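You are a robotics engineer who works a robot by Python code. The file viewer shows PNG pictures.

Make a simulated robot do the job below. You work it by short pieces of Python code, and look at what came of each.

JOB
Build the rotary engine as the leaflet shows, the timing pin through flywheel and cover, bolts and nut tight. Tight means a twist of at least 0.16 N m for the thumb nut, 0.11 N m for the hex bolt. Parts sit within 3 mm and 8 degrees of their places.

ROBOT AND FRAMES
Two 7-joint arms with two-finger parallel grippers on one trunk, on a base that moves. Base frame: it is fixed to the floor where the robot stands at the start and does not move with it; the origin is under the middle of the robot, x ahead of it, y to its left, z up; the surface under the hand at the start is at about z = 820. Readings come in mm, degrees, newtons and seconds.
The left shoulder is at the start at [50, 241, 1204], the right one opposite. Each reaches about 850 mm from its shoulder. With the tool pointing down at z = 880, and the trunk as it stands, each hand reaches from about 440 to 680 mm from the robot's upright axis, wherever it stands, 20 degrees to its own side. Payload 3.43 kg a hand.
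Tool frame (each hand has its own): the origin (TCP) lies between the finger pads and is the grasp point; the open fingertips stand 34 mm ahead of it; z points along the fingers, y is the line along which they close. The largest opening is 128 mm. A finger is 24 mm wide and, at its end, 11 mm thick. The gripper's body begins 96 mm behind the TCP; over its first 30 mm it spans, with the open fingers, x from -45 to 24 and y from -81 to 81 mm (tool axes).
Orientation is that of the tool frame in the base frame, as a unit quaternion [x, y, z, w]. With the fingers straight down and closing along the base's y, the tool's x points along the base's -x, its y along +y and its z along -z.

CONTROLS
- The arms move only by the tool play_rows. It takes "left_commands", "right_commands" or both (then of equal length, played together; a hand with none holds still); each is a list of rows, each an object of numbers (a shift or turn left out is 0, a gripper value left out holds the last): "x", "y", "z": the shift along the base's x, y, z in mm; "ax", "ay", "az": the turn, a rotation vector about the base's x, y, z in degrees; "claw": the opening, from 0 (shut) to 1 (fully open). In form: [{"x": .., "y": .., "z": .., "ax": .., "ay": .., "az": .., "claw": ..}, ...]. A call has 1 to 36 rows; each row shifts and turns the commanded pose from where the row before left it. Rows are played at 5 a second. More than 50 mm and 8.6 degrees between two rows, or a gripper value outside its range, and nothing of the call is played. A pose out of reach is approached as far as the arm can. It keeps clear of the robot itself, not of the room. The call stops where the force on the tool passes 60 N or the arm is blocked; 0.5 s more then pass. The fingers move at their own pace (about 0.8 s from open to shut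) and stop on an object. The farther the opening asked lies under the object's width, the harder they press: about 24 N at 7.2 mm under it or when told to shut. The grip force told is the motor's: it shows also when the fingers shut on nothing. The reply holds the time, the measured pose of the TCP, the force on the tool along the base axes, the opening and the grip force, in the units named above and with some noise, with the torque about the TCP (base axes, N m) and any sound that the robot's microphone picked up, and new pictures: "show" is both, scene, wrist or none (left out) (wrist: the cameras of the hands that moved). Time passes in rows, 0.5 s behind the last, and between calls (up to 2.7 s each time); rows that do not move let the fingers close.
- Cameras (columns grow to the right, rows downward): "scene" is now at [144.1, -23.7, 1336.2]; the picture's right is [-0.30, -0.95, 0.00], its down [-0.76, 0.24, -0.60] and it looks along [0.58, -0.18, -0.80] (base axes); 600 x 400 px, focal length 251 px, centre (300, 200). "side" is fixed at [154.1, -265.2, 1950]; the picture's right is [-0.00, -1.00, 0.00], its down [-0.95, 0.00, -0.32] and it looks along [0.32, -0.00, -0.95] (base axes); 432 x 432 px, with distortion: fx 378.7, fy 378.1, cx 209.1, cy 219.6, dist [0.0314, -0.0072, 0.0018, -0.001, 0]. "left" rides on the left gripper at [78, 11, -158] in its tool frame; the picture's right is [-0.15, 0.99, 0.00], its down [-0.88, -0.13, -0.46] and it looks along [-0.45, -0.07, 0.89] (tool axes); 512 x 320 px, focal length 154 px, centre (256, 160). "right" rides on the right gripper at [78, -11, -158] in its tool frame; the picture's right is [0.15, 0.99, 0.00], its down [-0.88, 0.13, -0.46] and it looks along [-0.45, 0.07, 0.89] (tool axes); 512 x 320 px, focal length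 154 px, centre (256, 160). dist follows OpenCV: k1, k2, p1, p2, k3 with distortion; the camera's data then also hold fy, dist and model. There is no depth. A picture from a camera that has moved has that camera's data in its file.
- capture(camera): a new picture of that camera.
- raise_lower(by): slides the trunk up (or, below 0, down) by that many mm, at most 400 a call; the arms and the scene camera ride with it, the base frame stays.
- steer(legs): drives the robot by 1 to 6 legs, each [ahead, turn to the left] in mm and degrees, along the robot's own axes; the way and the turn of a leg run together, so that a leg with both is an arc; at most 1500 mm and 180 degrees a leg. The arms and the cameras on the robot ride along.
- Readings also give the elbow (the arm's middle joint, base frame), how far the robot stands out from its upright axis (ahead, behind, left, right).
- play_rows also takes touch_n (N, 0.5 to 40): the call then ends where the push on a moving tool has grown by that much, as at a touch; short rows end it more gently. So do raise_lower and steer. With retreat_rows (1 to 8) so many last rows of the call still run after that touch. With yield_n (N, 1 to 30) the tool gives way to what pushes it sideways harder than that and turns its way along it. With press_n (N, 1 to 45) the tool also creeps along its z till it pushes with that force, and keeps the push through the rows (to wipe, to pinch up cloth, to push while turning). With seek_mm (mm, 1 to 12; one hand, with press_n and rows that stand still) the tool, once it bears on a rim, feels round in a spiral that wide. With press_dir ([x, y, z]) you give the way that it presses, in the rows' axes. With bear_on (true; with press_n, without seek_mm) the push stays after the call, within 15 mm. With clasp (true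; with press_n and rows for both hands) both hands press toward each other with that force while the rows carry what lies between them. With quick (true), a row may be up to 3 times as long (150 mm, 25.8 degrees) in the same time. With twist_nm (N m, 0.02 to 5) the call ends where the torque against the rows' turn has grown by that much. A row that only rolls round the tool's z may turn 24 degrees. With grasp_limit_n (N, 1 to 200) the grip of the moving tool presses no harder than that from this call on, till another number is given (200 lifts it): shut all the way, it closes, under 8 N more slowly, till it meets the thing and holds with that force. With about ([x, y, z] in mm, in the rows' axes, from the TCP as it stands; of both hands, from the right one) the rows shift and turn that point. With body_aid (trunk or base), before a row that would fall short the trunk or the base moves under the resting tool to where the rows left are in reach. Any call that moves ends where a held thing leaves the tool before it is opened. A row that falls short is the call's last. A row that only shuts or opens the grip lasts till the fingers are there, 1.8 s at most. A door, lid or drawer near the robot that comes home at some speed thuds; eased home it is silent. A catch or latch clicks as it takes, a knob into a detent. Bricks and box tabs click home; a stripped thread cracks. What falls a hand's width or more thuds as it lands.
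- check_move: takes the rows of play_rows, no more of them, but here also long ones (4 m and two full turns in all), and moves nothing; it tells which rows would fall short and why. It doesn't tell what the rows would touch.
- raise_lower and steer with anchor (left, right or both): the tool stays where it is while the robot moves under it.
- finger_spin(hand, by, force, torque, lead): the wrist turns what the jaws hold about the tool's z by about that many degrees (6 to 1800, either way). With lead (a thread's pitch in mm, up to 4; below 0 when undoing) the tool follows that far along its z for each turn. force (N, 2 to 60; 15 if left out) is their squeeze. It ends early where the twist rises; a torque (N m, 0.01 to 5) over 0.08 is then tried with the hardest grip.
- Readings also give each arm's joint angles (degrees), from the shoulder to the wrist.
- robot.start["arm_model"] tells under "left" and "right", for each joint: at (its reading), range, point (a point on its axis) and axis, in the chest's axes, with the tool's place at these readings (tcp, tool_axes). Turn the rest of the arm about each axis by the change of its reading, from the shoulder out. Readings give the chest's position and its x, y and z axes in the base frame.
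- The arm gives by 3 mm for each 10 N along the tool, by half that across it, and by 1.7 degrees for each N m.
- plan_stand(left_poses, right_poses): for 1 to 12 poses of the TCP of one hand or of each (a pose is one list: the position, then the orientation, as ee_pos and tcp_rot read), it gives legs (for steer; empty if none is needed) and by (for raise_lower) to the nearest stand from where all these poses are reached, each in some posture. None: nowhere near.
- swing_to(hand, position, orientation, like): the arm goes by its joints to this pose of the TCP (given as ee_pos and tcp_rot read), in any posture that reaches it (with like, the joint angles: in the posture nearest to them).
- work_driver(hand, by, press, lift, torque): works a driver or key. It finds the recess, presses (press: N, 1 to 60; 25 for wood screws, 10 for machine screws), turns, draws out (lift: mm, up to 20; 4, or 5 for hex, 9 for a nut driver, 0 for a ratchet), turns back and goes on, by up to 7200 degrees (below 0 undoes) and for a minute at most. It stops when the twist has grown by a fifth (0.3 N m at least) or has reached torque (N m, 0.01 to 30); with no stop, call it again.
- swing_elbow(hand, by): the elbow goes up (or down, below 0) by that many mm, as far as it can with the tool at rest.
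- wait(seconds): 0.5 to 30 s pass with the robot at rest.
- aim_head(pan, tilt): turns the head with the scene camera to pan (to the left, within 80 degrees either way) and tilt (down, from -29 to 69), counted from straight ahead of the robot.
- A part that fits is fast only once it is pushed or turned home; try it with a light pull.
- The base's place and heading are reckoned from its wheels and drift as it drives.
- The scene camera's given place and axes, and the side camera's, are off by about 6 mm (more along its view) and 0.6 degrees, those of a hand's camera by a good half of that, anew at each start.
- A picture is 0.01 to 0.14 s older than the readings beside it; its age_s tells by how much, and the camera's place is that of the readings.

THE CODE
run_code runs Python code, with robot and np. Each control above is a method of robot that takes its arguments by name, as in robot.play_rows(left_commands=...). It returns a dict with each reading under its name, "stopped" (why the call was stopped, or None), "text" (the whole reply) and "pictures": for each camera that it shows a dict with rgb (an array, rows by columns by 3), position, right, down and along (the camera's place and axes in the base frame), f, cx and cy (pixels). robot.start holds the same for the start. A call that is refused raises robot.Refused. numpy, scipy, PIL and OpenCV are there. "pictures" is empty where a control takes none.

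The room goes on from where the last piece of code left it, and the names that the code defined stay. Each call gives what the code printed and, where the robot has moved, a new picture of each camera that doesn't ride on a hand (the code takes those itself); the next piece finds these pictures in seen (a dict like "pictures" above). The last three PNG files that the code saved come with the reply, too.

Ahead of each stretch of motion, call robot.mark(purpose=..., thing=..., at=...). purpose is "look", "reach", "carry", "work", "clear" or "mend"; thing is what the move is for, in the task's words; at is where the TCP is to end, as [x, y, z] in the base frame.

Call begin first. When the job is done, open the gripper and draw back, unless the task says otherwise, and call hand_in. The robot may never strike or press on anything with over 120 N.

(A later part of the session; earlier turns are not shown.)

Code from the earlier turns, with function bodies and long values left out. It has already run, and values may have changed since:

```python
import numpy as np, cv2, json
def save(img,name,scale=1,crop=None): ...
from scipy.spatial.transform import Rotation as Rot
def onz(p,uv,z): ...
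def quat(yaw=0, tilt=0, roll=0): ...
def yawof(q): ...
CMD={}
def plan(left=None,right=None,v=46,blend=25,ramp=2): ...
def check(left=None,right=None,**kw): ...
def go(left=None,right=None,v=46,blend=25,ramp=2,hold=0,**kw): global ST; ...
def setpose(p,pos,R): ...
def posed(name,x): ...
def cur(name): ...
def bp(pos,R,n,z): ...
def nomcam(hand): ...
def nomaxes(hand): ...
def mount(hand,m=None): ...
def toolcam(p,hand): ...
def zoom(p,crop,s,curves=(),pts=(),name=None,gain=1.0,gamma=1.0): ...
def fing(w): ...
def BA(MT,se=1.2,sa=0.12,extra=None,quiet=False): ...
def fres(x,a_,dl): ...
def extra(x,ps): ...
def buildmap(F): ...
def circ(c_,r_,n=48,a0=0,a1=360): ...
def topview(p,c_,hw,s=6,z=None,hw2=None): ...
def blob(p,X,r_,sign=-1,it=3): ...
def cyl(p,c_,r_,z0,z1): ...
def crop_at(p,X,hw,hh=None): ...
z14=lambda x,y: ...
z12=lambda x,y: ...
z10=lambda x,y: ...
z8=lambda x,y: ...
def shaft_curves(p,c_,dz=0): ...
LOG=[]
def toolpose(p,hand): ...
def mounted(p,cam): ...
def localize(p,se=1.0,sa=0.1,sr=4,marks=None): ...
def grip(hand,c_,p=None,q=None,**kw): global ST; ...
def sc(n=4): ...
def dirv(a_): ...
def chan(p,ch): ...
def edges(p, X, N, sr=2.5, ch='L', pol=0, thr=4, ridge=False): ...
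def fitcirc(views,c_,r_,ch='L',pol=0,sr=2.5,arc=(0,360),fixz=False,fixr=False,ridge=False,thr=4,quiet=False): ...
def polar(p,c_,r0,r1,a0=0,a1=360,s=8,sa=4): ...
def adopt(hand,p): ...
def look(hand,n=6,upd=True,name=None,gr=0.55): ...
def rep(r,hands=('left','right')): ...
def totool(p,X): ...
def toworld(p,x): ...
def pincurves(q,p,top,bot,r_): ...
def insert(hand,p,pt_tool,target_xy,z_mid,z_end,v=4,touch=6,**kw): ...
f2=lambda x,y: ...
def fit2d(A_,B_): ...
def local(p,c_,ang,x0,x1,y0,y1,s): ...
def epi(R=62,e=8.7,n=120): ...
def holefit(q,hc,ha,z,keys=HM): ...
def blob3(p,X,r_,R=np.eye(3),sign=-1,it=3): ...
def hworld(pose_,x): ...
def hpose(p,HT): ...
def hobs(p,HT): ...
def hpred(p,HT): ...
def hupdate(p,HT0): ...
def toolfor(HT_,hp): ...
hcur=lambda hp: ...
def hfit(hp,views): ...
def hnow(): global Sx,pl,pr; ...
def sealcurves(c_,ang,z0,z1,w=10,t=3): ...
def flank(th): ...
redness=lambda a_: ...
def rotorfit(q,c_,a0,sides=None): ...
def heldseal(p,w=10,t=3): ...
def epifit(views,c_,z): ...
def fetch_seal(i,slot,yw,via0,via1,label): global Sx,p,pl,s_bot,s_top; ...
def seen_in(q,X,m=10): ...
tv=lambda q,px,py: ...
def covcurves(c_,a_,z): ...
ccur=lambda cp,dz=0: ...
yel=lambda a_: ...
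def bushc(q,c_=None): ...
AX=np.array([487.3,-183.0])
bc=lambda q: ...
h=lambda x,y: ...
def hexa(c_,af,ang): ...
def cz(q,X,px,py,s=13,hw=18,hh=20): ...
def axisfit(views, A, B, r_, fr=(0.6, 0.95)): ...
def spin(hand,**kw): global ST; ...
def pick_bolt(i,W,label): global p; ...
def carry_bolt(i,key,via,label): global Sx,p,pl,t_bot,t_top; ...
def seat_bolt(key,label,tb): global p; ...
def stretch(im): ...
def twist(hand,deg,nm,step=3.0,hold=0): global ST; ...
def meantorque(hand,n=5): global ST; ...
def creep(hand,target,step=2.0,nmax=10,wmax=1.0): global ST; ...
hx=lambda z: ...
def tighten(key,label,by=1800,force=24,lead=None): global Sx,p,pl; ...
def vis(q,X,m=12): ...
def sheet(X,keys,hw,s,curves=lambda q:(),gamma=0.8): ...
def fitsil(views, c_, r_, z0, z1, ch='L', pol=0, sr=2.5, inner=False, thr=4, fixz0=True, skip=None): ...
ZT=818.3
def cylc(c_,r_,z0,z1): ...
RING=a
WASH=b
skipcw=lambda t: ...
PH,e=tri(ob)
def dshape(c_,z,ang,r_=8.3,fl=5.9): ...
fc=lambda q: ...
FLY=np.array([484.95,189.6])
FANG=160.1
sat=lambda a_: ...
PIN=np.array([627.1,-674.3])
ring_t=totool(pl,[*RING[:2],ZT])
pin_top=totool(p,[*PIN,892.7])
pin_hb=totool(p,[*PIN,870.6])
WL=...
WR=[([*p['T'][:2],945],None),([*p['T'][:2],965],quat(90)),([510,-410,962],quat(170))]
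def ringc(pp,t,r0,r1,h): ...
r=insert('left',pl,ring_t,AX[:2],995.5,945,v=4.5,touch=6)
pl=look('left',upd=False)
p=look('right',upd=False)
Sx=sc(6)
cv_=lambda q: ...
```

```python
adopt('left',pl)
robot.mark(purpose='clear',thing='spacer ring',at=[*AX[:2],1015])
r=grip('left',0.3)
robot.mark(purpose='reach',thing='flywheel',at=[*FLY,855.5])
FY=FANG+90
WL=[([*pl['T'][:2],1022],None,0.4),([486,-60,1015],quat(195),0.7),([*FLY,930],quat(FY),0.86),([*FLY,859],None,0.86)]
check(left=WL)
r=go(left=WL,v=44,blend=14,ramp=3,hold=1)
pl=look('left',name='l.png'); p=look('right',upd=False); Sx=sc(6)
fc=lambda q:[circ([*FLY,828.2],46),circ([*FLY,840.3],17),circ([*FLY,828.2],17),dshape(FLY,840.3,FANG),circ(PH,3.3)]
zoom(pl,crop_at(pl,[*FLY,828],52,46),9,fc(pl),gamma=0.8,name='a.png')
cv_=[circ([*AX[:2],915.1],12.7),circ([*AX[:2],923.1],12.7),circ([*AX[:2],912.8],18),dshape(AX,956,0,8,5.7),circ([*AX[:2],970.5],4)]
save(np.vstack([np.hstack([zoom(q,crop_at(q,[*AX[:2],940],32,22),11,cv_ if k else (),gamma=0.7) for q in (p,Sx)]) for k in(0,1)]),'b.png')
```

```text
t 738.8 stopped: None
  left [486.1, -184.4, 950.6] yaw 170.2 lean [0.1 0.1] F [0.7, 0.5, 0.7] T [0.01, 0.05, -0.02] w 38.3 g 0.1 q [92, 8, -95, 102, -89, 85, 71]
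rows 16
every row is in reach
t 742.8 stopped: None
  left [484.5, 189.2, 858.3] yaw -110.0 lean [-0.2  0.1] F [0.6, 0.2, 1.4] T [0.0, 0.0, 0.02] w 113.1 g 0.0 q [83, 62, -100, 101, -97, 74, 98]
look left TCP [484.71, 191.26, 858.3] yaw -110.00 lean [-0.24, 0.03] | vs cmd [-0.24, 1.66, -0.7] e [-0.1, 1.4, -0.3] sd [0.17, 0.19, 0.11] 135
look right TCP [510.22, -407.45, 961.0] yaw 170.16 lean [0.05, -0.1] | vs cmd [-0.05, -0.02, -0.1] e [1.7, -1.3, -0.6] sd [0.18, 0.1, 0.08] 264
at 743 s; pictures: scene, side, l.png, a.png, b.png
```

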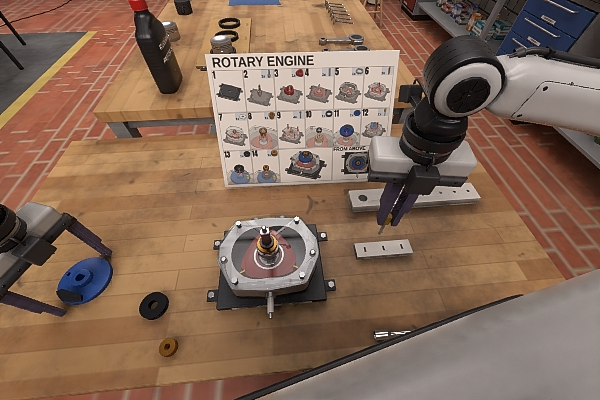

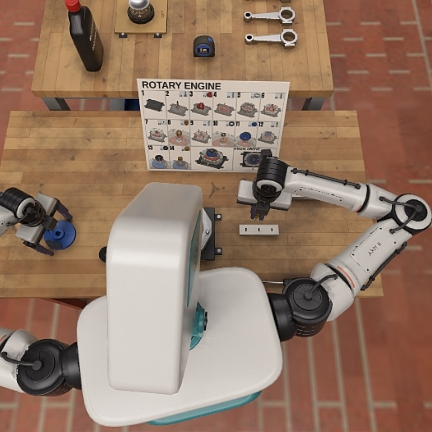

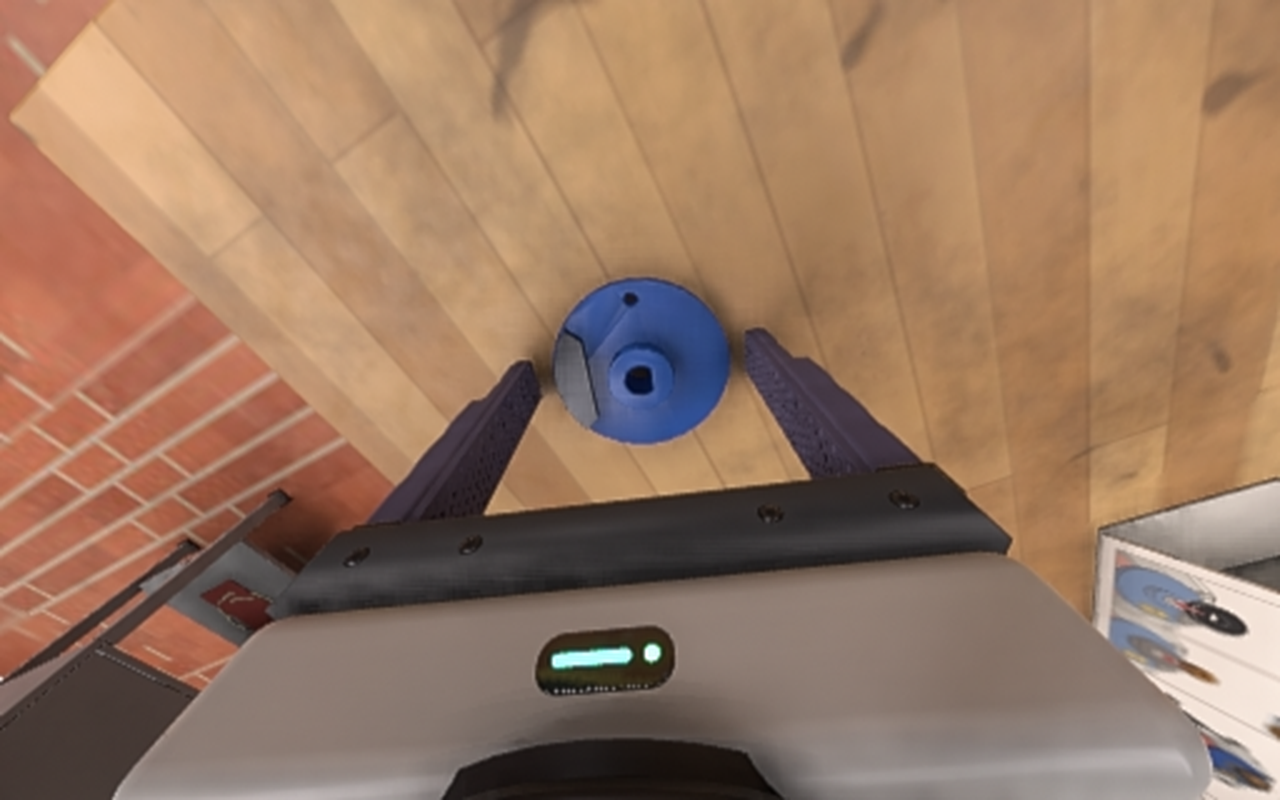

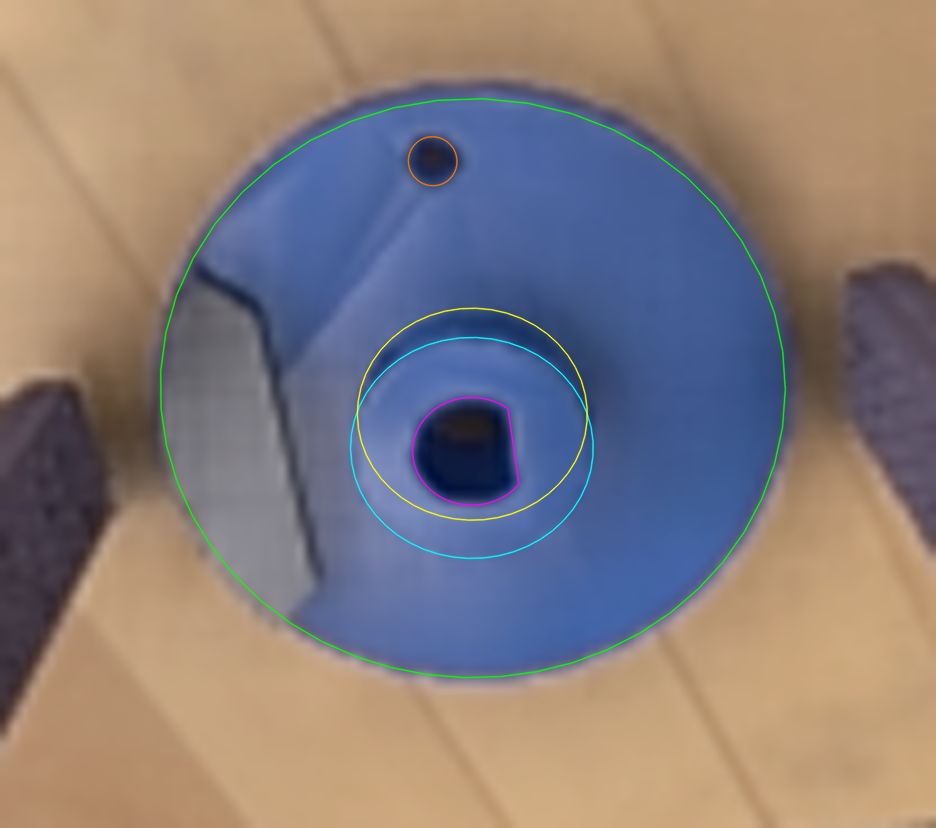

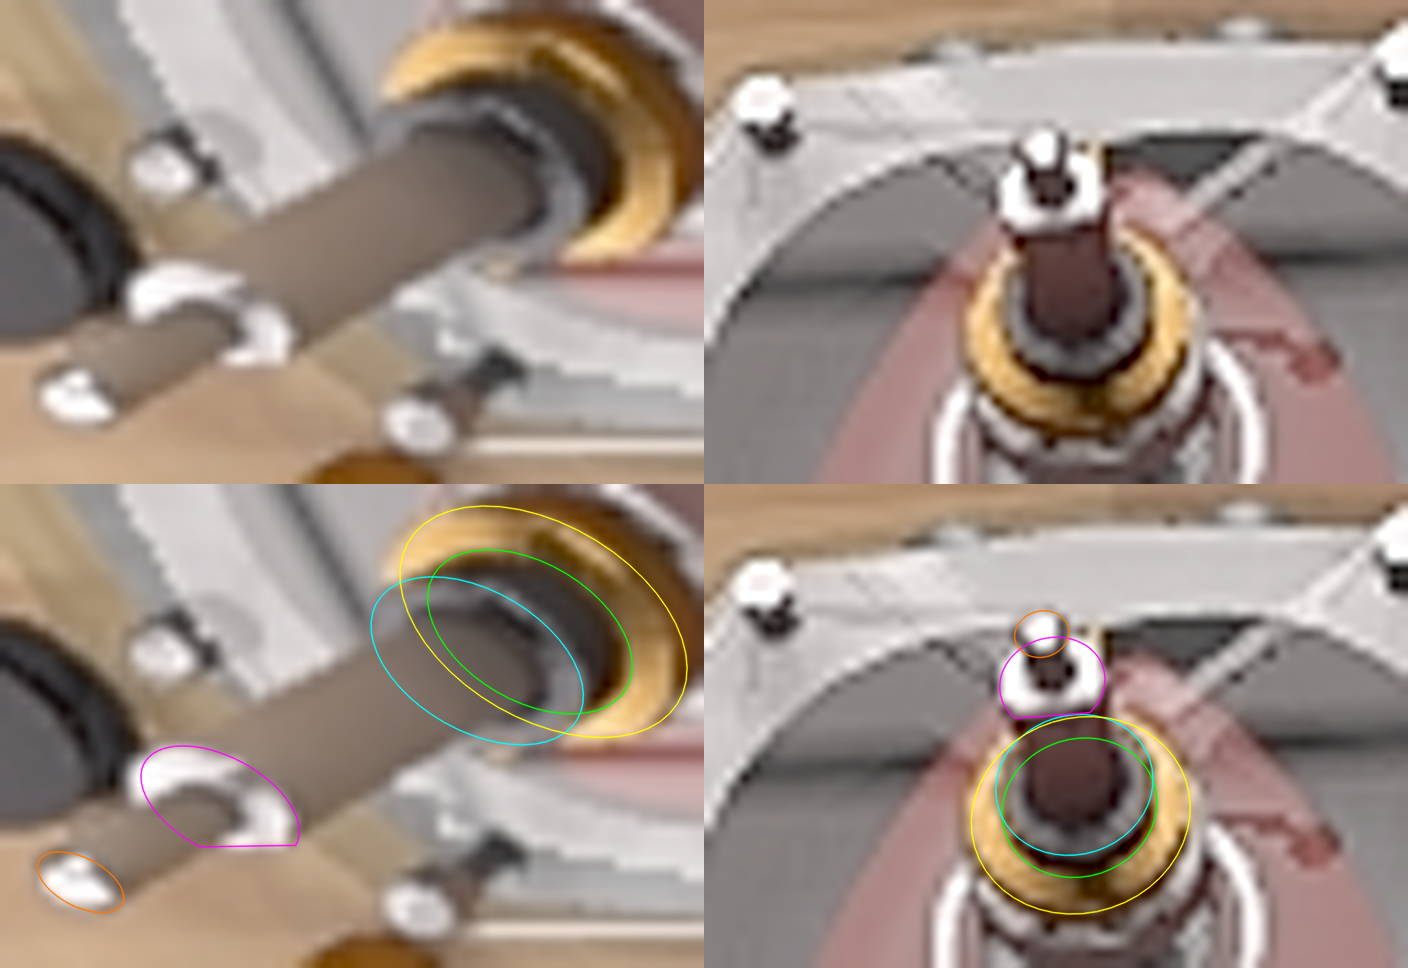

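```python
r=grip('left',0,[*FLY,855.6],quat(FY))
pl=look('left')
def flyfit(q,z0,c0,a0):
    h=fitcirc([q],(*c0[:2],z0+22),8.1,'L',1,1.5,arc=(a0-120,a0+120),quiet=True)
    X0=np.array([*(h[:2]+38*np.array([np.cos(np.radians(a0-90)),np.sin(np.radians(a0-90))])),z0+9.6])
    P_=onz(q,blob(q,X0,3.2),z0+9.6); P_=np.array(P_).ravel()
    d=fitsil([q],c0,46.25,z0,z0+9.9,'RB',1,2,skip=lambda t:(np.abs((t-a0+180)%360-180)<55)|(np.abs((t-a0)%360-180)<35))
    ang=np.degrees(np.arctan2(*(P_[:2]-h[:2])[::-1]))+90
    print('hole',h.round(2).tolist(),'pinhole',P_.round(2).tolist(),'r %.2f'%np.hypot(*(P_[:2]-h[:2])),'cw angle %.2f'%ang)
    return h,P_,ang,d
h,P_,ang,d=flyfit(pl,ZT,FLY,FANG)
zoom(pl,crop_at(pl,[*FLY,828],52,46),9,fc(pl),gamma=0.8,name='a.png');
```

```text
t 744.0 stopped: None
  left [485.3, 187.9, 854.8] yaw -110.0 lean [ 0.2 -0. ] F [-0.1, 0.1, 0.6] T [0.08, 0.06, -0.01] w 93.3 g 23.5 q [82, 62, -100, 102, -97, 74, 99]
look left TCP [484.92, 189.38, 855.49] yaw -110.01 lean [0.16, -0.01] | vs cmd [-0.03, -0.22, -0.11] e [-0.1, 2.0, 0.2] sd [0.17, 0.19, 0.11] 136
sil x,y,r,z0,z1 [484.08, 188.19, 47.75, 818.3, 823.94] [36] rms 0.07
hole [484.68, 189.63, 840.3, 8.17] pinhole [498.27, 225.39, 827.9] r 38.25 cw angle 159.18
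at 744 s; pictures: scene, side, a.png
```

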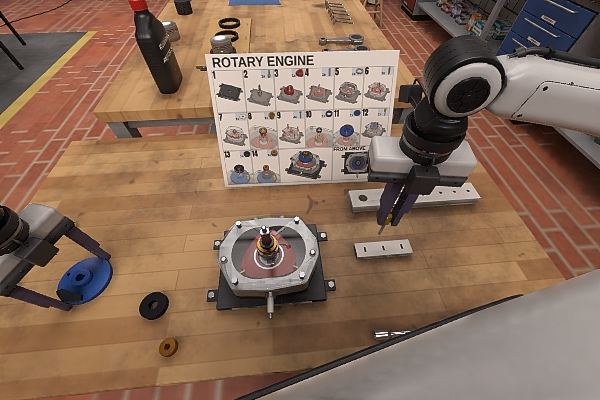

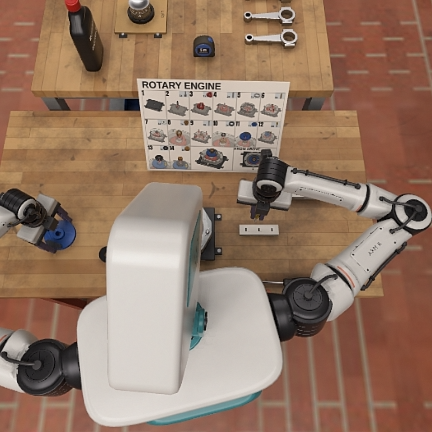

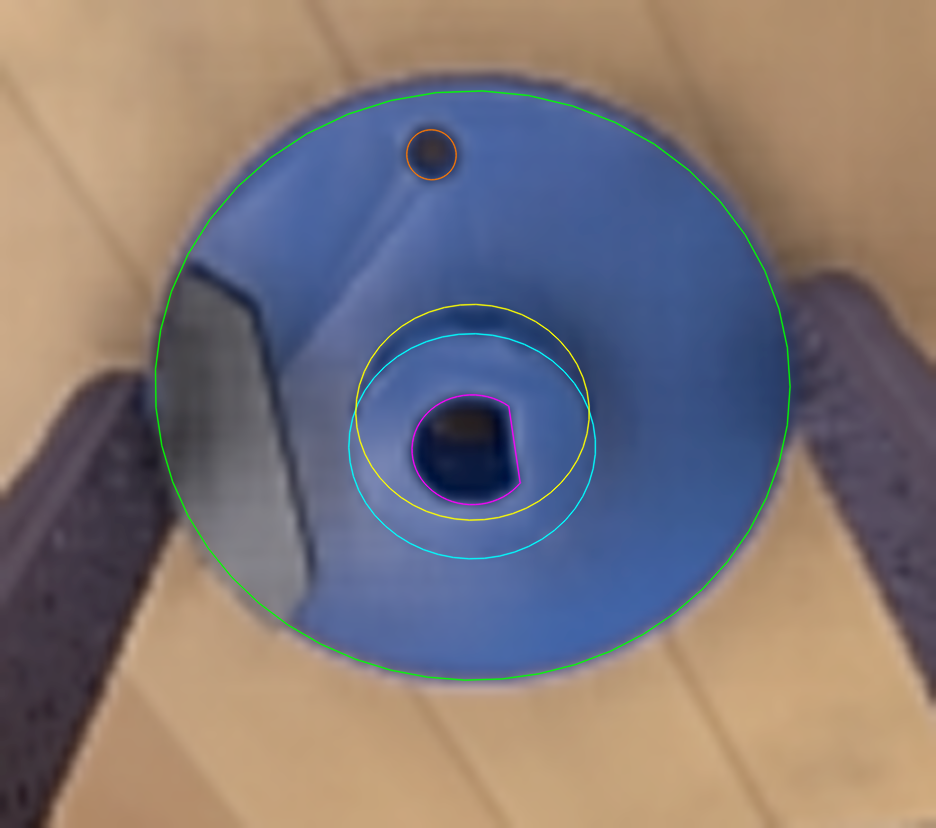

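```python
fly_t=totool(pl,[484.85,189.6,ZT]); fly_ph=totool(pl,[498.2,225.35,828.0]); fly_top=totool(pl,[484.85,189.6,840.3]); print(fly_t,fly_ph)
YF=yawof(pl['TR'])%360-159.6+0.15; print(YF)
WL=[([*pl['T'][:2],890],None),([486,90,990],quat(200)),([487,-60,1025],quat(130)),([*AX[:2],1028],quat(YF)),([*AX[:2],1012],None)]
check(left=WL,v=34)
robot.mark(purpose='carry',thing='flywheel',at=[*AX[:2],960])
r=go(left=WL,v=34,blend=16,ramp=3,hold=2)
pl=look('left',name='l.png'); p=look('right',upd=False,name='r.png'); Sx=sc(6)
def flyc(pp):
    B=toworld(pp,fly_t); T_=toworld(pp,fly_top); H=toworld(pp,fly_ph); an=np.degrees(np.arctan2(*(H-B)[:2][::-1]))+90
    print('fly bottom',B.round(2).tolist(),'pinhole',H.round(2).tolist(),'ang %.2f'%an)
    return [circ(B,46.3),circ(B+(T_-B)*0.45,46.3),circ(T_,17),dshape(T_,T_[2],an),circ(H,3.3)],B,an
cv_,B,an=flyc(pl)
h,P_,ang,d=flyfit(pl,B[2],B,an)
save(np.hstack([zoom(pl,crop_at(pl,B+[0,0,10],50,46),6,cv_,gamma=0.8),zoom(p,crop_at(p,B+[0,0,10],50,46),6,cv_,gamma=0.8),zoom(Sx,crop_at(Sx,B+[0,0,10],40,46),6,cv_,gamma=0.8)]),'a.png')
```

```text
[ 0.2 -0.2 37.2] [38.3  0.1 27.5]
90.53569986206179
rows 31
every row is in reach
t 751.1 stopped: None
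  left [487.6, -184.6, 1012.8] yaw 90.4 lean [-0.4  0.2] F [-0.4, 0.3, -3.2] T [0.01, 0.03, 0.02] w 93.3 g 23.5 q [96, 8, -88, 100, -84, 92, -10]
look left TCP [487.71, -184.38, 1012.01] yaw 90.51 lean [-0.32, 0.17] | vs cmd [0.41, -1.38, 0.01] e [0.1, 1.0, 0.3] sd [0.33, 0.28, 0.13] 165
look right TCP [510.38, -407.52, 960.96] yaw 170.16 lean [0.02, -0.1] | vs cmd [0.1, -0.09, -0.13] e [1.8, -1.3, -0.6] sd [0.21, 0.11, 0.09] 230
fly bottom [487.75, -184.42, 974.82] pinhole [487.81, -222.62, 984.37] ang 0.09
sil x,y,r,z0,z1 [487.66, -183.18, 47.4, 974.82, 981.43] [36] rms 0.15
hole [487.55, -184.68, 996.82, 8.25] pinhole [487.22, -221.34, 984.42] r 36.66 cw angle -0.51
at 751 s; pictures: scene, side, l.png, r.png, a.png
```

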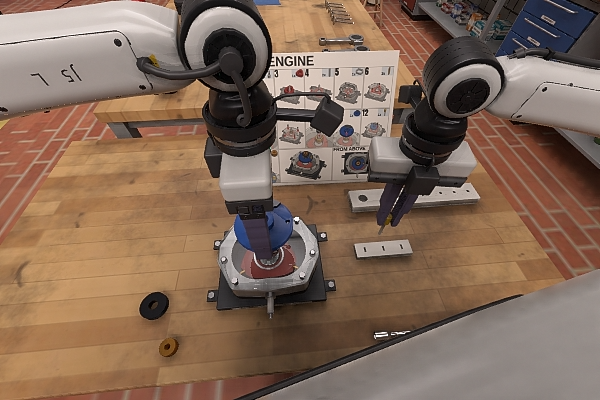

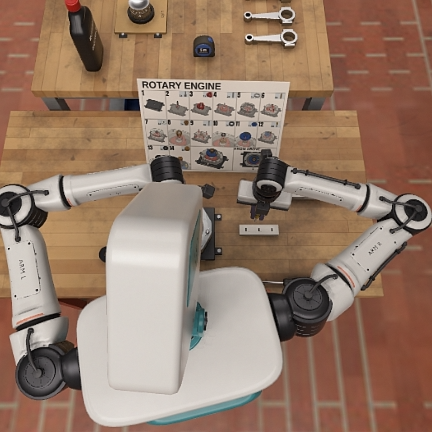

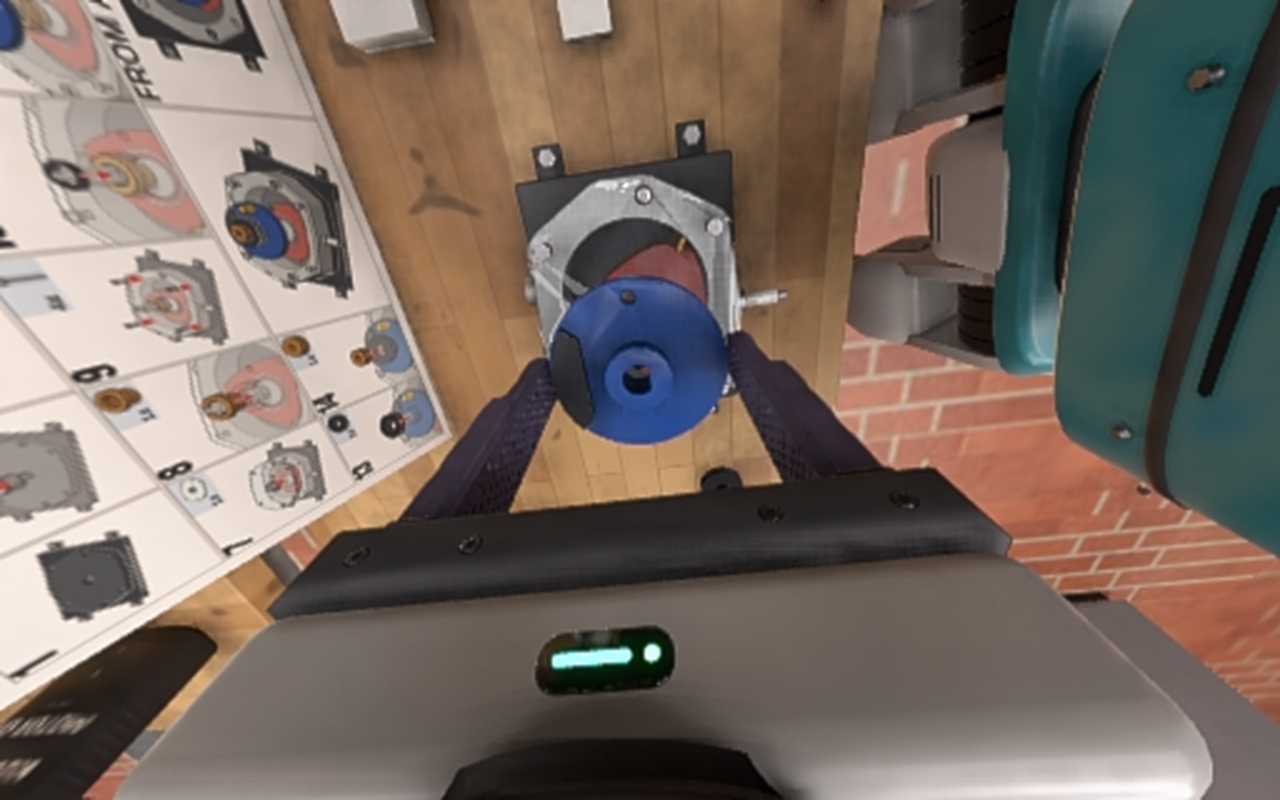

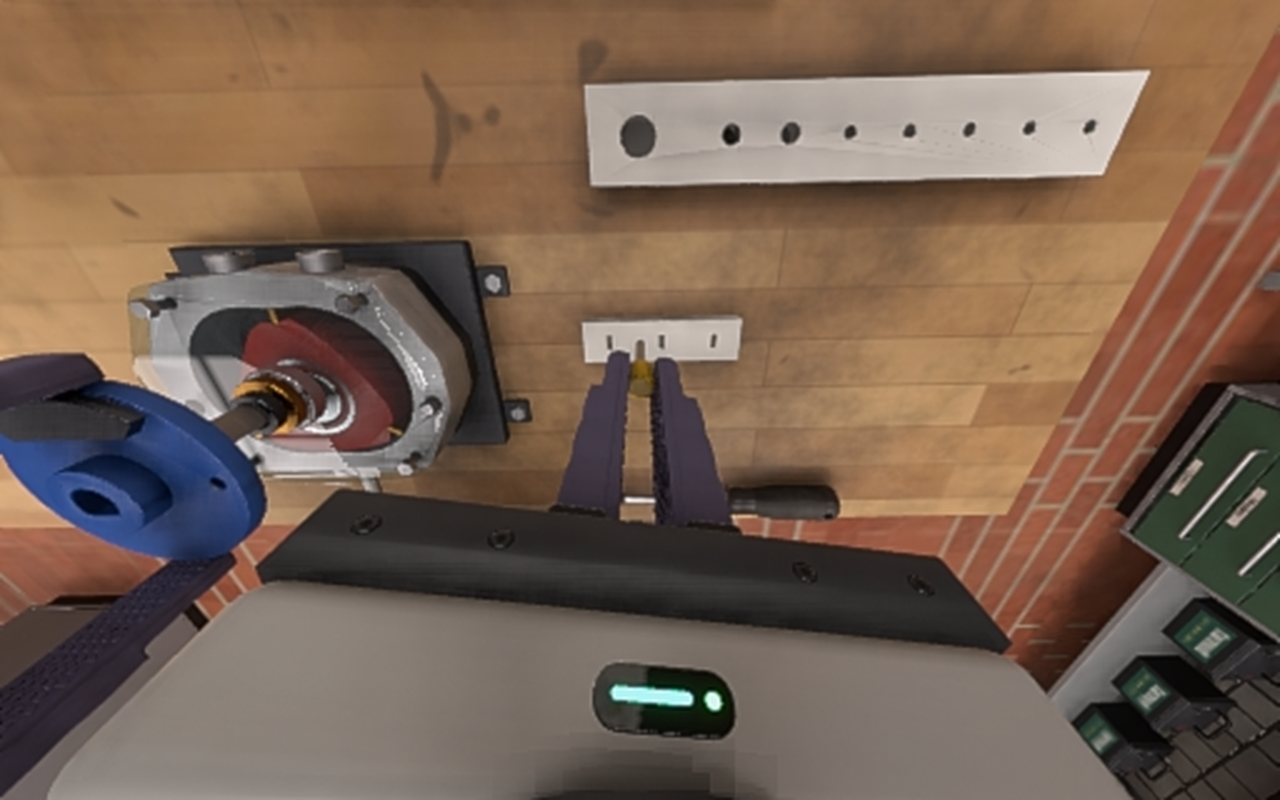

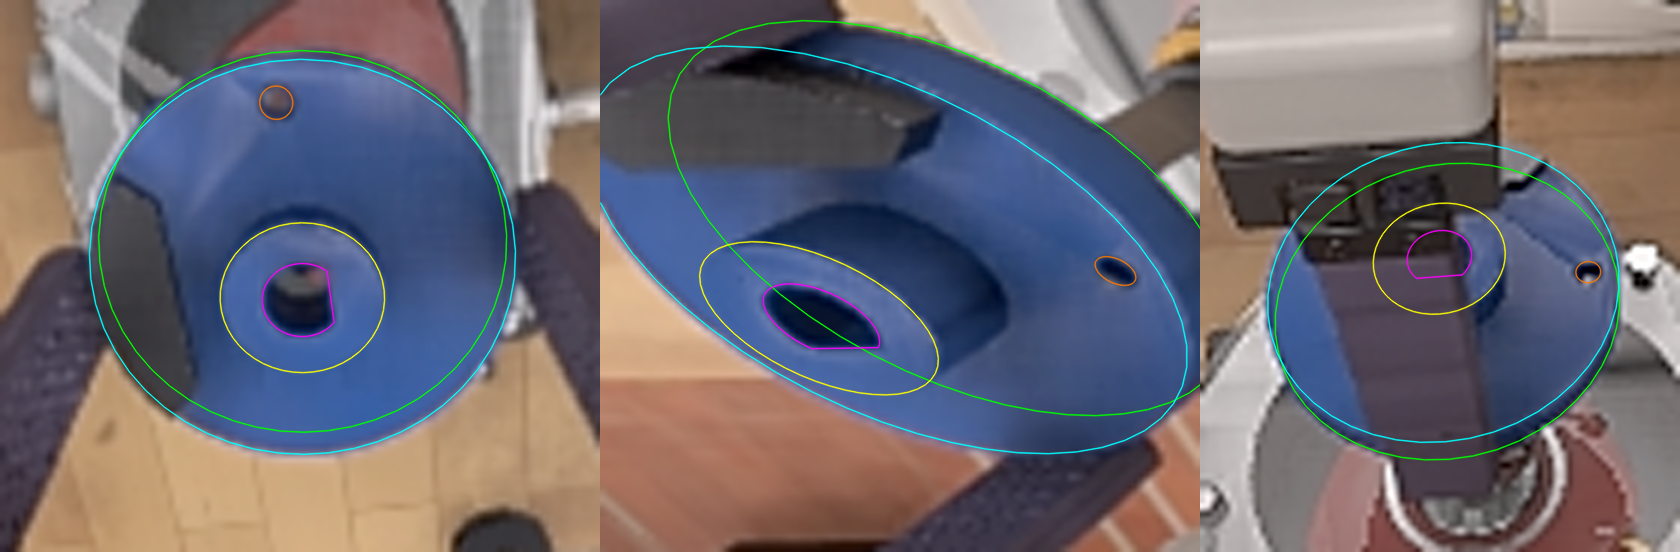

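```python
tg=np.array(AX[:2])-(Rot.from_quat(quat(YF)).apply(fly_t))[:2]
r=go(left=[([*tg,1010],quat(YF),None),([*tg,997.2],None,None)],v=5,ramp=1,blend=0,hold=1)
pl=look('left',n=8); p=look('right',n=8,upd=False); Sx=sc(6)
cv_,B,an=flyc(pl)
hh=fitcirc([pl,p],(*B[:2],B[2]+22),8.2,'L',1,1.5,arc=(-120,120))
cv2_=cv_[2:]+[circ([*AX[:2],970.5],4)]
save(np.hstack([zoom(pl,crop_at(pl,B+[0,0,20],20,20),14,cv2_,gamma=0.7),zoom(p,crop_at(p,B+[0,0,20],28,20),14,cv2_,gamma=0.7)]),'a.png')
```

```text
t 752.4 stopped: None
  left [484.6, -183.3, 996.5] yaw 90.4 lean [0.1 0.2] F [0.1, -0.4, -1.9] T [0.0, 0.01, 0.0] w 93.3 g 24.0 q [95, 8, -89, 102, -85, 91, -9]
look left TCP [486.07, -182.41, 997.33] yaw 90.54 lean [0.15, 0.21] | vs cmd [-0.99, 0.43, 0.13] e [0.7, -0.2, 0.1] sd [0.3, 0.27, 0.13] 160
look right TCP [510.31, -407.44, 961.02] yaw 170.16 lean [0.04, -0.11] | vs cmd [0.04, -0.01, -0.08] e [1.7, -1.3, -0.5] sd [0.19, 0.11, 0.08] 236
fly bottom [486.41, -182.43, 960.14] pinhole [486.41, -220.64, 969.67] ang -0.00
circle [486.08, -182.77, 982.35, 8.21] n [58, 60] rms px 0.18
at 752 s; pictures: scene, side, a.png
```

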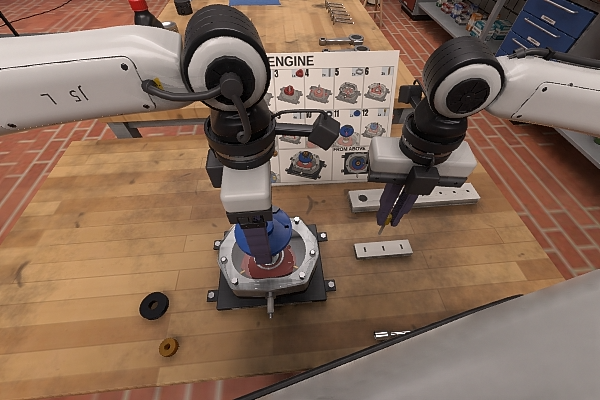

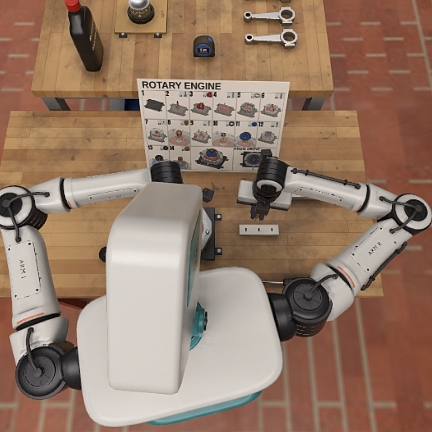

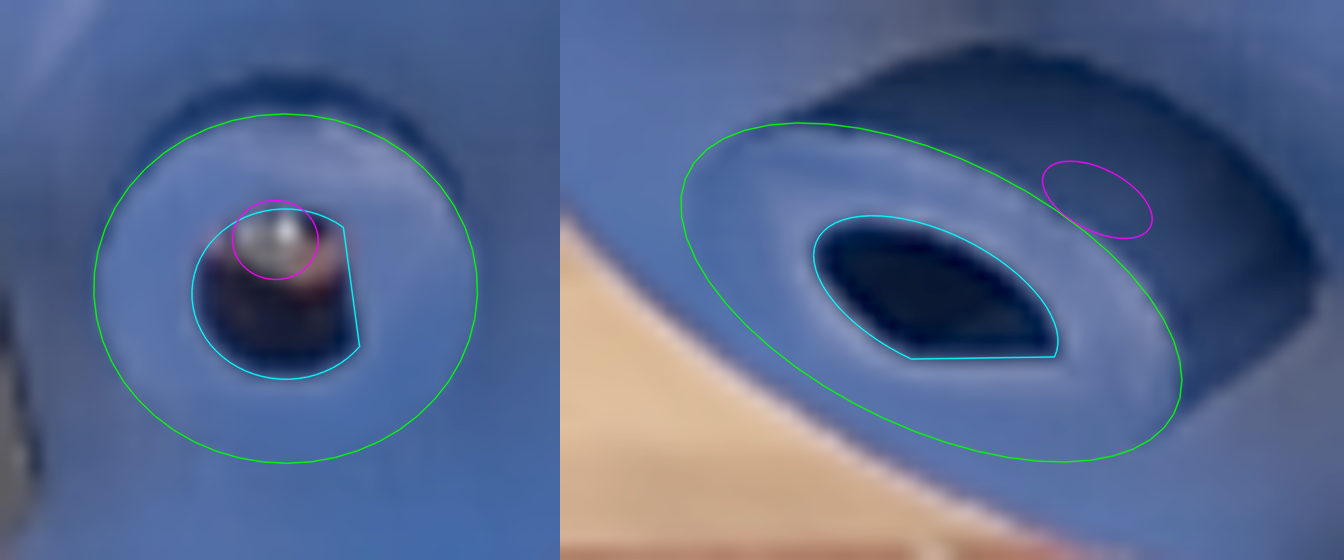

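```python
ft=totool(pl,B+[-0.1,-0.12,0])
r=insert('left',pl,ft,(487.35,-183.0),996.5,955,v=3.5,touch=7)
pl=look('left',upd=False); p=look('right',upd=False); Sx=sc(6)
cv_,B,an=flyc(pl)
save(np.hstack([zoom(pl,crop_at(pl,B+[0,0,10],50,46),6,cv_,gamma=0.8),zoom(p,crop_at(p,B+[0,0,10],50,46),6,cv_,gamma=0.8),zoom(Sx,crop_at(Sx,B+[0,0,10],40,46),6,cv_,gamma=0.8)]),'a.png')
```

```text
shift [1.04, -0.45]
t 755.8 stopped: stopped in row 14 (left hand): the force on the tool changed by as much as was asked; the commanded pose now lies on the row's line, as far along as the tool got
  left [487.2, -184.3, 961.4] yaw 90.4 lean [0.1 0.2] F [0.4, -0.4, -2.4] T [0.01, 0.03, -0.01] w 93.3 g 23.8 q [91, 8, -92, 101, -89, 88, -9]
look left TCP [487.72, -183.2, 960.81] yaw 90.50 lean [0.18, 0.19] | vs cmd [0.52, 1.1, -0.59] e [0.2, 0.1, 0.5] sd [0.34, 0.3, 0.14] 137
look right TCP [510.23, -407.47, 960.99] yaw 170.15 lean [0.02, -0.11] | vs cmd [-0.05, -0.04, -0.11] e [1.8, -1.3, -0.6] sd [0.18, 0.11, 0.09] 242
fly bottom [488.08, -183.23, 923.62] pinhole [488.05, -221.43, 933.16] ang -0.04
at 756 s; pictures: scene, side, a.png
```

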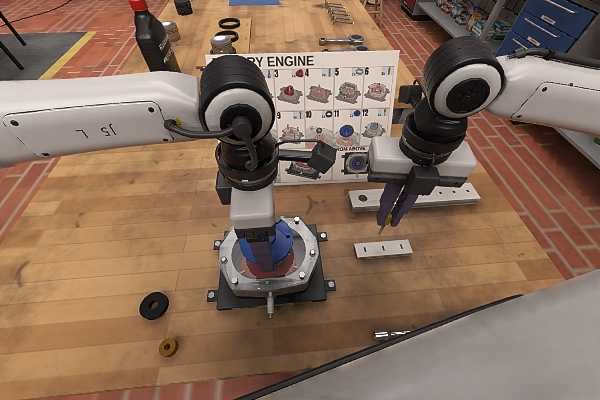

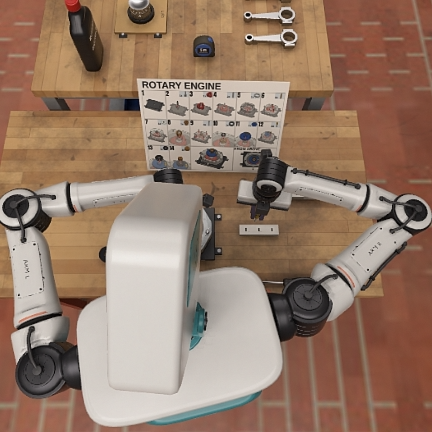

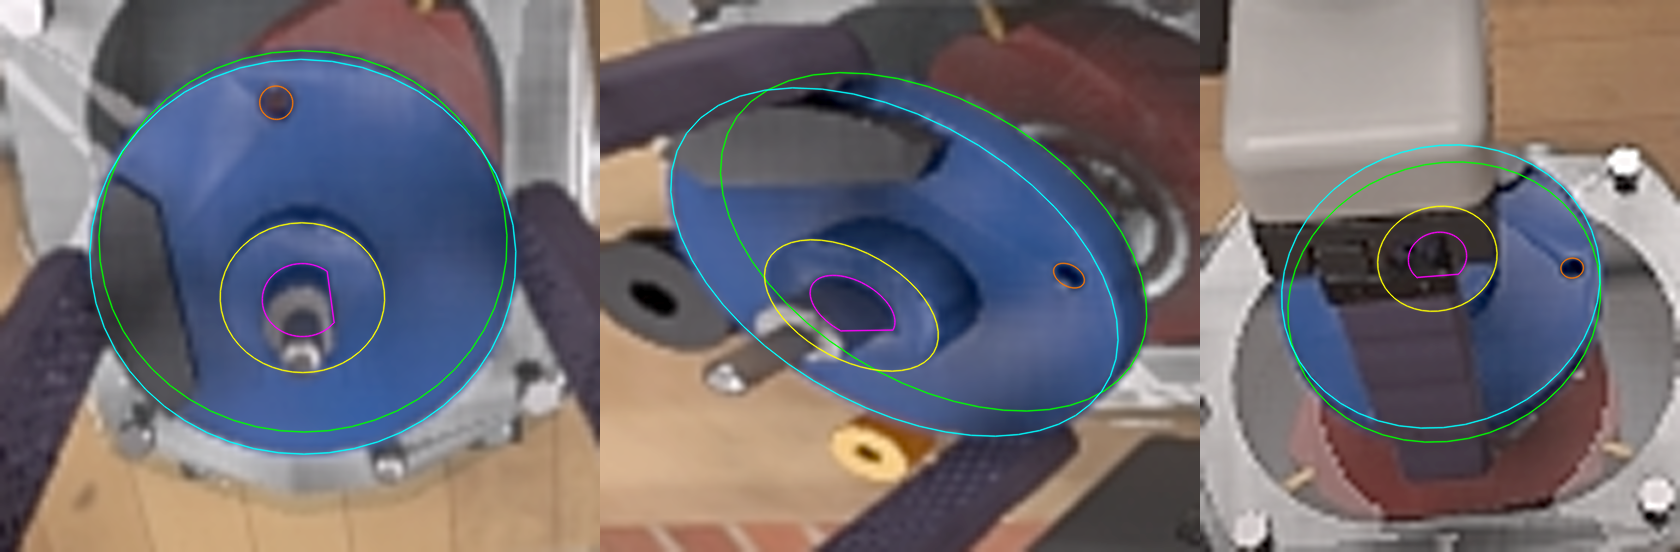

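```python
plRing=[L['p'] for L in LOG if L['hand']=='left' and abs(L['p']['T'][2]-997.45)<0.2 and abs(yawof(L['p']['TR'])-169.78)<0.5][0]
Ht=toworld(p,pin_top); Hb=toworld(p,pin_hb); u_=(Hb-Ht)/np.linalg.norm(Hb-Ht)
for Ls in (46,):
    tip=Hb+u_*Ls
    cvp=lambda q:cyl(q,tip,3,Hb[2],tip[2])+[circ(Hb,6.5),circ(Ht,6.5)]
    save(np.vstack([np.hstack([zoom(q,crop_at(q,tip+[0,0,15],20,20),13,cvp(q) if k else (),gamma=0.7) for q in (p,plRing,Sx)]) for k in (0,1)]),'a.png')
pin_tip=totool(p,tip); print(pin_tip)
print(axisfit([p,plRing,Sx],Hb,tip,3,(0.45,0.9)))
```

```text
[-0.4  0.  86.5]
[([0.02, 1.0, -0.0], 0.08, -0.12, 12), ([-0.96, 0.26, -0.0], -0.55, -0.37, 12), ([-0.62, -0.79, 0.0], -0.38, -0.1, 12)]
at 756 s; pictures: a.png
```

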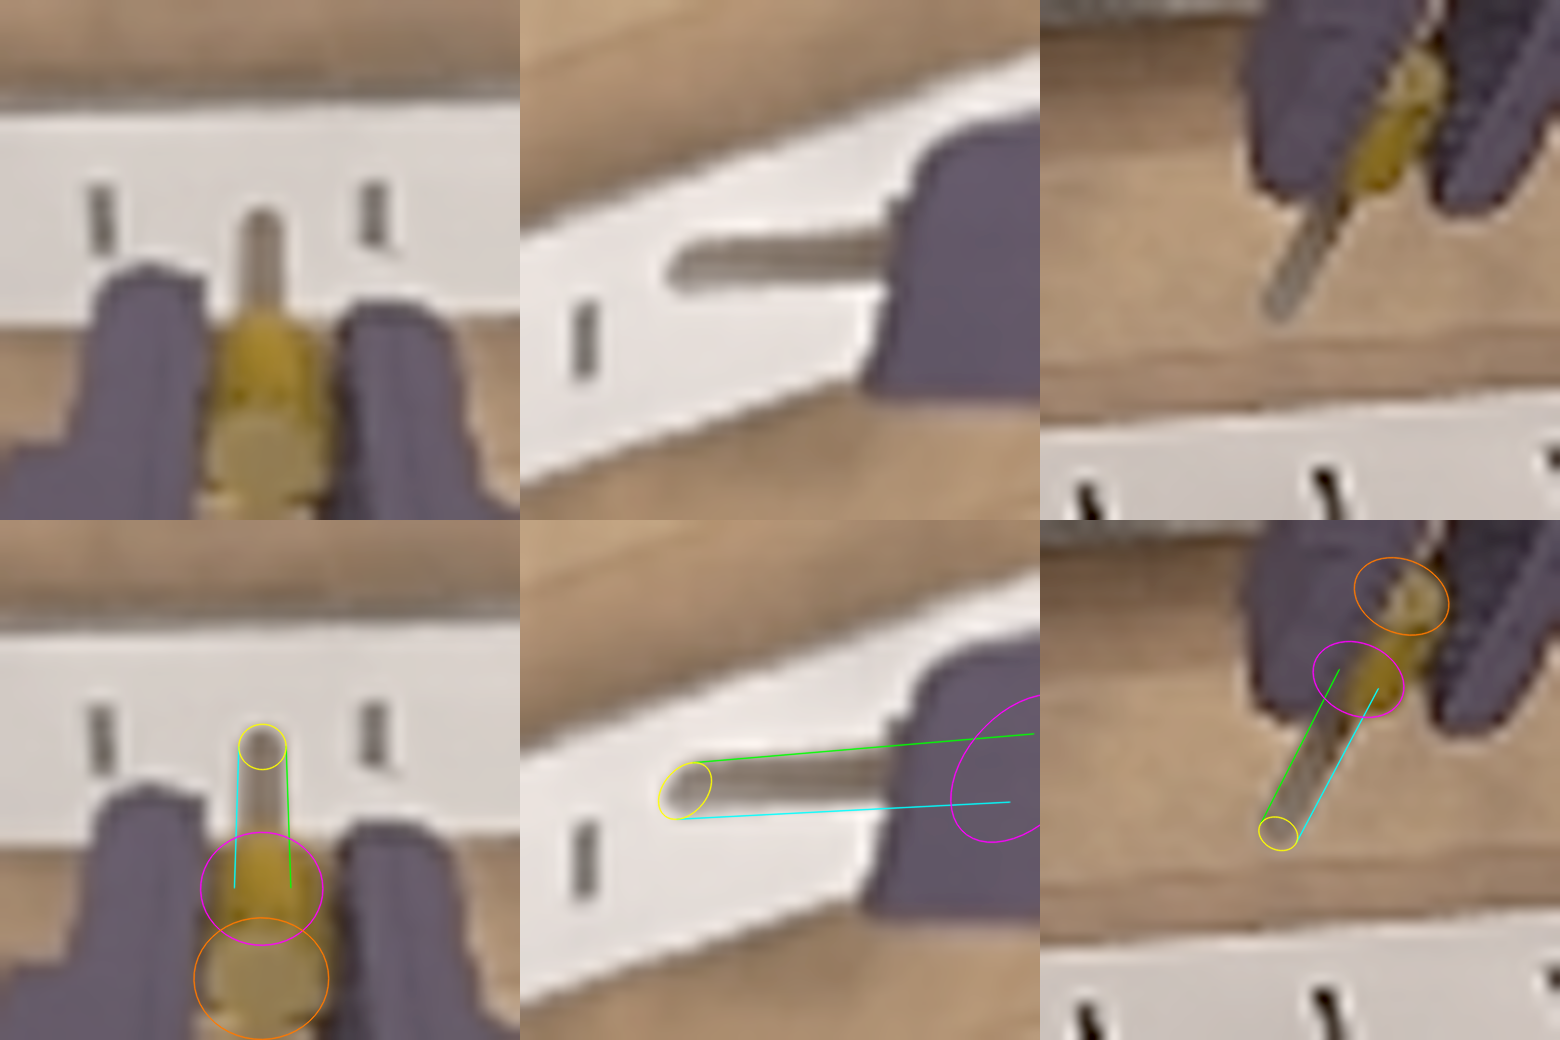

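```python
pin_tip=np.array([0.0,0.05,86.3]); adopt('left',pl); p=look('right')
PHW=np.array([487.4,-221.0])
robot.mark(purpose='clear',thing='flywheel',at=[*AX[:2],1000])
r=grip('left',0.84)
WL=[([*pl['T'][:2],1015],None,0.84),([470,-70,1010],quat(90),0.7),([*WASH[:2],930],quat(90),0.5),([*WASH[:2],859],None,0.5)]
WR=[([505,-385,1030],quat(140)),([492,-290,1042],quat(95)),([*PHW,1042],quat(90)),([*PHW,1024.5],None)]
check(left=WL,right=WR,v=40,blend=16,ramp=3)
pp=plan(WL,WR,40,16,3); pos={h:CMD[h]['p']+np.cumsum([[x.get(k,0) for k in 'xyz'] for x in pp[h][0]],0) for h in pp}
print(np.round(pos['left'][:,1]-pos['right'][:,1]))
```

```text
look right TCP [510.23, -407.47, 960.99] yaw 170.15 lean [0.02, -0.11] | vs cmd [-0.04, -0.04, -0.11] e [1.8, -1.3, -0.6] sd [0.19, 0.11, 0.09] 241
t 756.3 stopped: None
  left [487.4, -184.3, 961.4] yaw 90.4 lean [0.1 0.2] F [-0.6, -0.7, 0.0] T [0.0, 0.0, -0.01] w 107.6 g 0.1 q [91, 8, -92, 101, -89, 88, -9]
rows 17
every row is in reach
[223. 221. 217. 226. 249. 271. 286. 297. 305. 312. 319. 327. 329. 299. 271. 261. 261.]
at 756 s; pictures: scene, side
```

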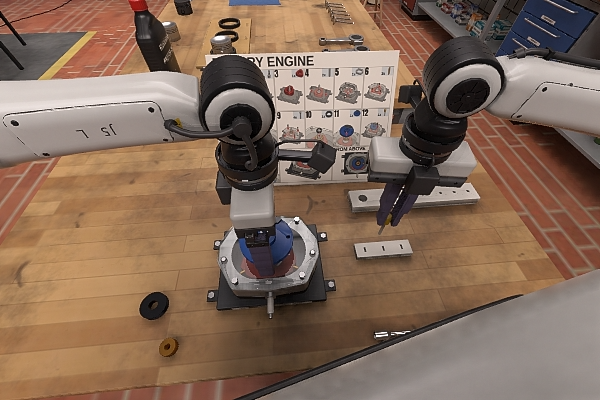

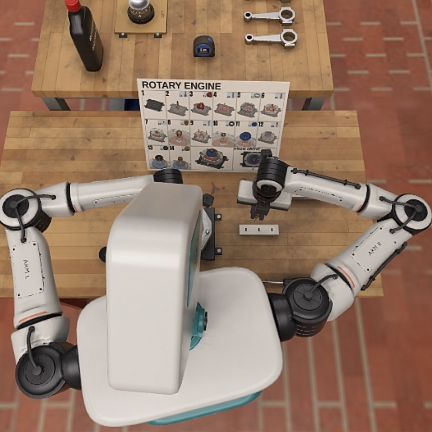

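```python
robot.mark(purpose='carry',thing='timing pin (right hand); left hand goes on to the washer',at=[*PHW,974])
r=go(left=WL,right=WR,v=40,blend=16,ramp=3,hold=2)
p=look('right',n=8,name='r.png'); pl=look('left',n=8,name='l.png'); Sx=sc(8)
tip=toworld(p,pin_tip); Hb=toworld(p,pin_hb+[0.5,0,0]); print('tip',tip.round(2).tolist())
cvp=lambda q:cyl(q,tip,2.9,Hb[2],tip[2])+[circ([*PHW,933.0],3.3),circ([*AX[:2],945.2],17)]
save(np.vstack([np.hstack([zoom(q,crop_at(q,tip+[0,0,5],20,20),13,cvp(q) if k else (),gamma=0.7) for q in (p,pl,Sx)]) for k in (0,1)]),'a.png')
print(axisfit([p,pl,Sx],Hb,tip,2.9,(0.45,0.85)))
```

```text
t 760.2 stopped: None
  left [421.1, 40.0, 858.7] yaw 89.9 lean [0.2 0.2] F [-0.7, 0.4, 0.4] T [0.01, -0.02, 0.0] w 64.0 g 0.2 q [79, 52, -100, 124, -107, 78, -28]
  right [487.2, -220.8, 1024.9] yaw 90.2 lean [-0.   0.3] F [-0.2, 0.5, 0.3] T [0.0, 0.0, -0.02] w 12.5 g 24.0 q [92, 28, -80, 117, 96, -98, 12]
look right TCP [487.09, -220.21, 1024.95] yaw 90.18 lean [-0.02, 0.24] | vs cmd [-0.31, 0.79, 0.45] e [0.1, 0.2, 0.5] sd [0.24, 0.23, 0.11] 229
look left TCP [421.73, 40.54, 858.8] yaw 89.92 lean [0.12, 0.13] | vs cmd [-0.58, 0.77, -0.2] e [0.4, 0.3, -0.3] sd [0.09, 0.16, 0.15] 200
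tip [487.01, -219.84, 938.65]
Traceback (most recent call last):
  File "code118", line 6, in <module>
    save(np.vstack([np.hstack([zoom(q,crop_at(q,tip+[0,0,5],20,20),13,cvp(q) if k else (),gamma=0.7) for q in (p,pl,Sx)]) for k in (0,1)]),'a.png')
                               ~~~~^^^^^^^^^^^^^^^^^^^^^^^^^^^^^^^^^^^^^^^^^^^^^^^^^^^^^^^^^^^^^^^^^
  File "code17", line 22, in zoom
    im=cv2.resize(a_,None,fx=s,fy=s,interpolation=cv2.INTER_CUBIC)
cv2.error: OpenCV(4.12.0) /io/opencv/modules/imgproc/src/resize.cpp:4208: error: (-215:Assertion failed) !ssize.empty() in function 'resize'
at 760 s; pictures: scene, side, r.png, l.png
```

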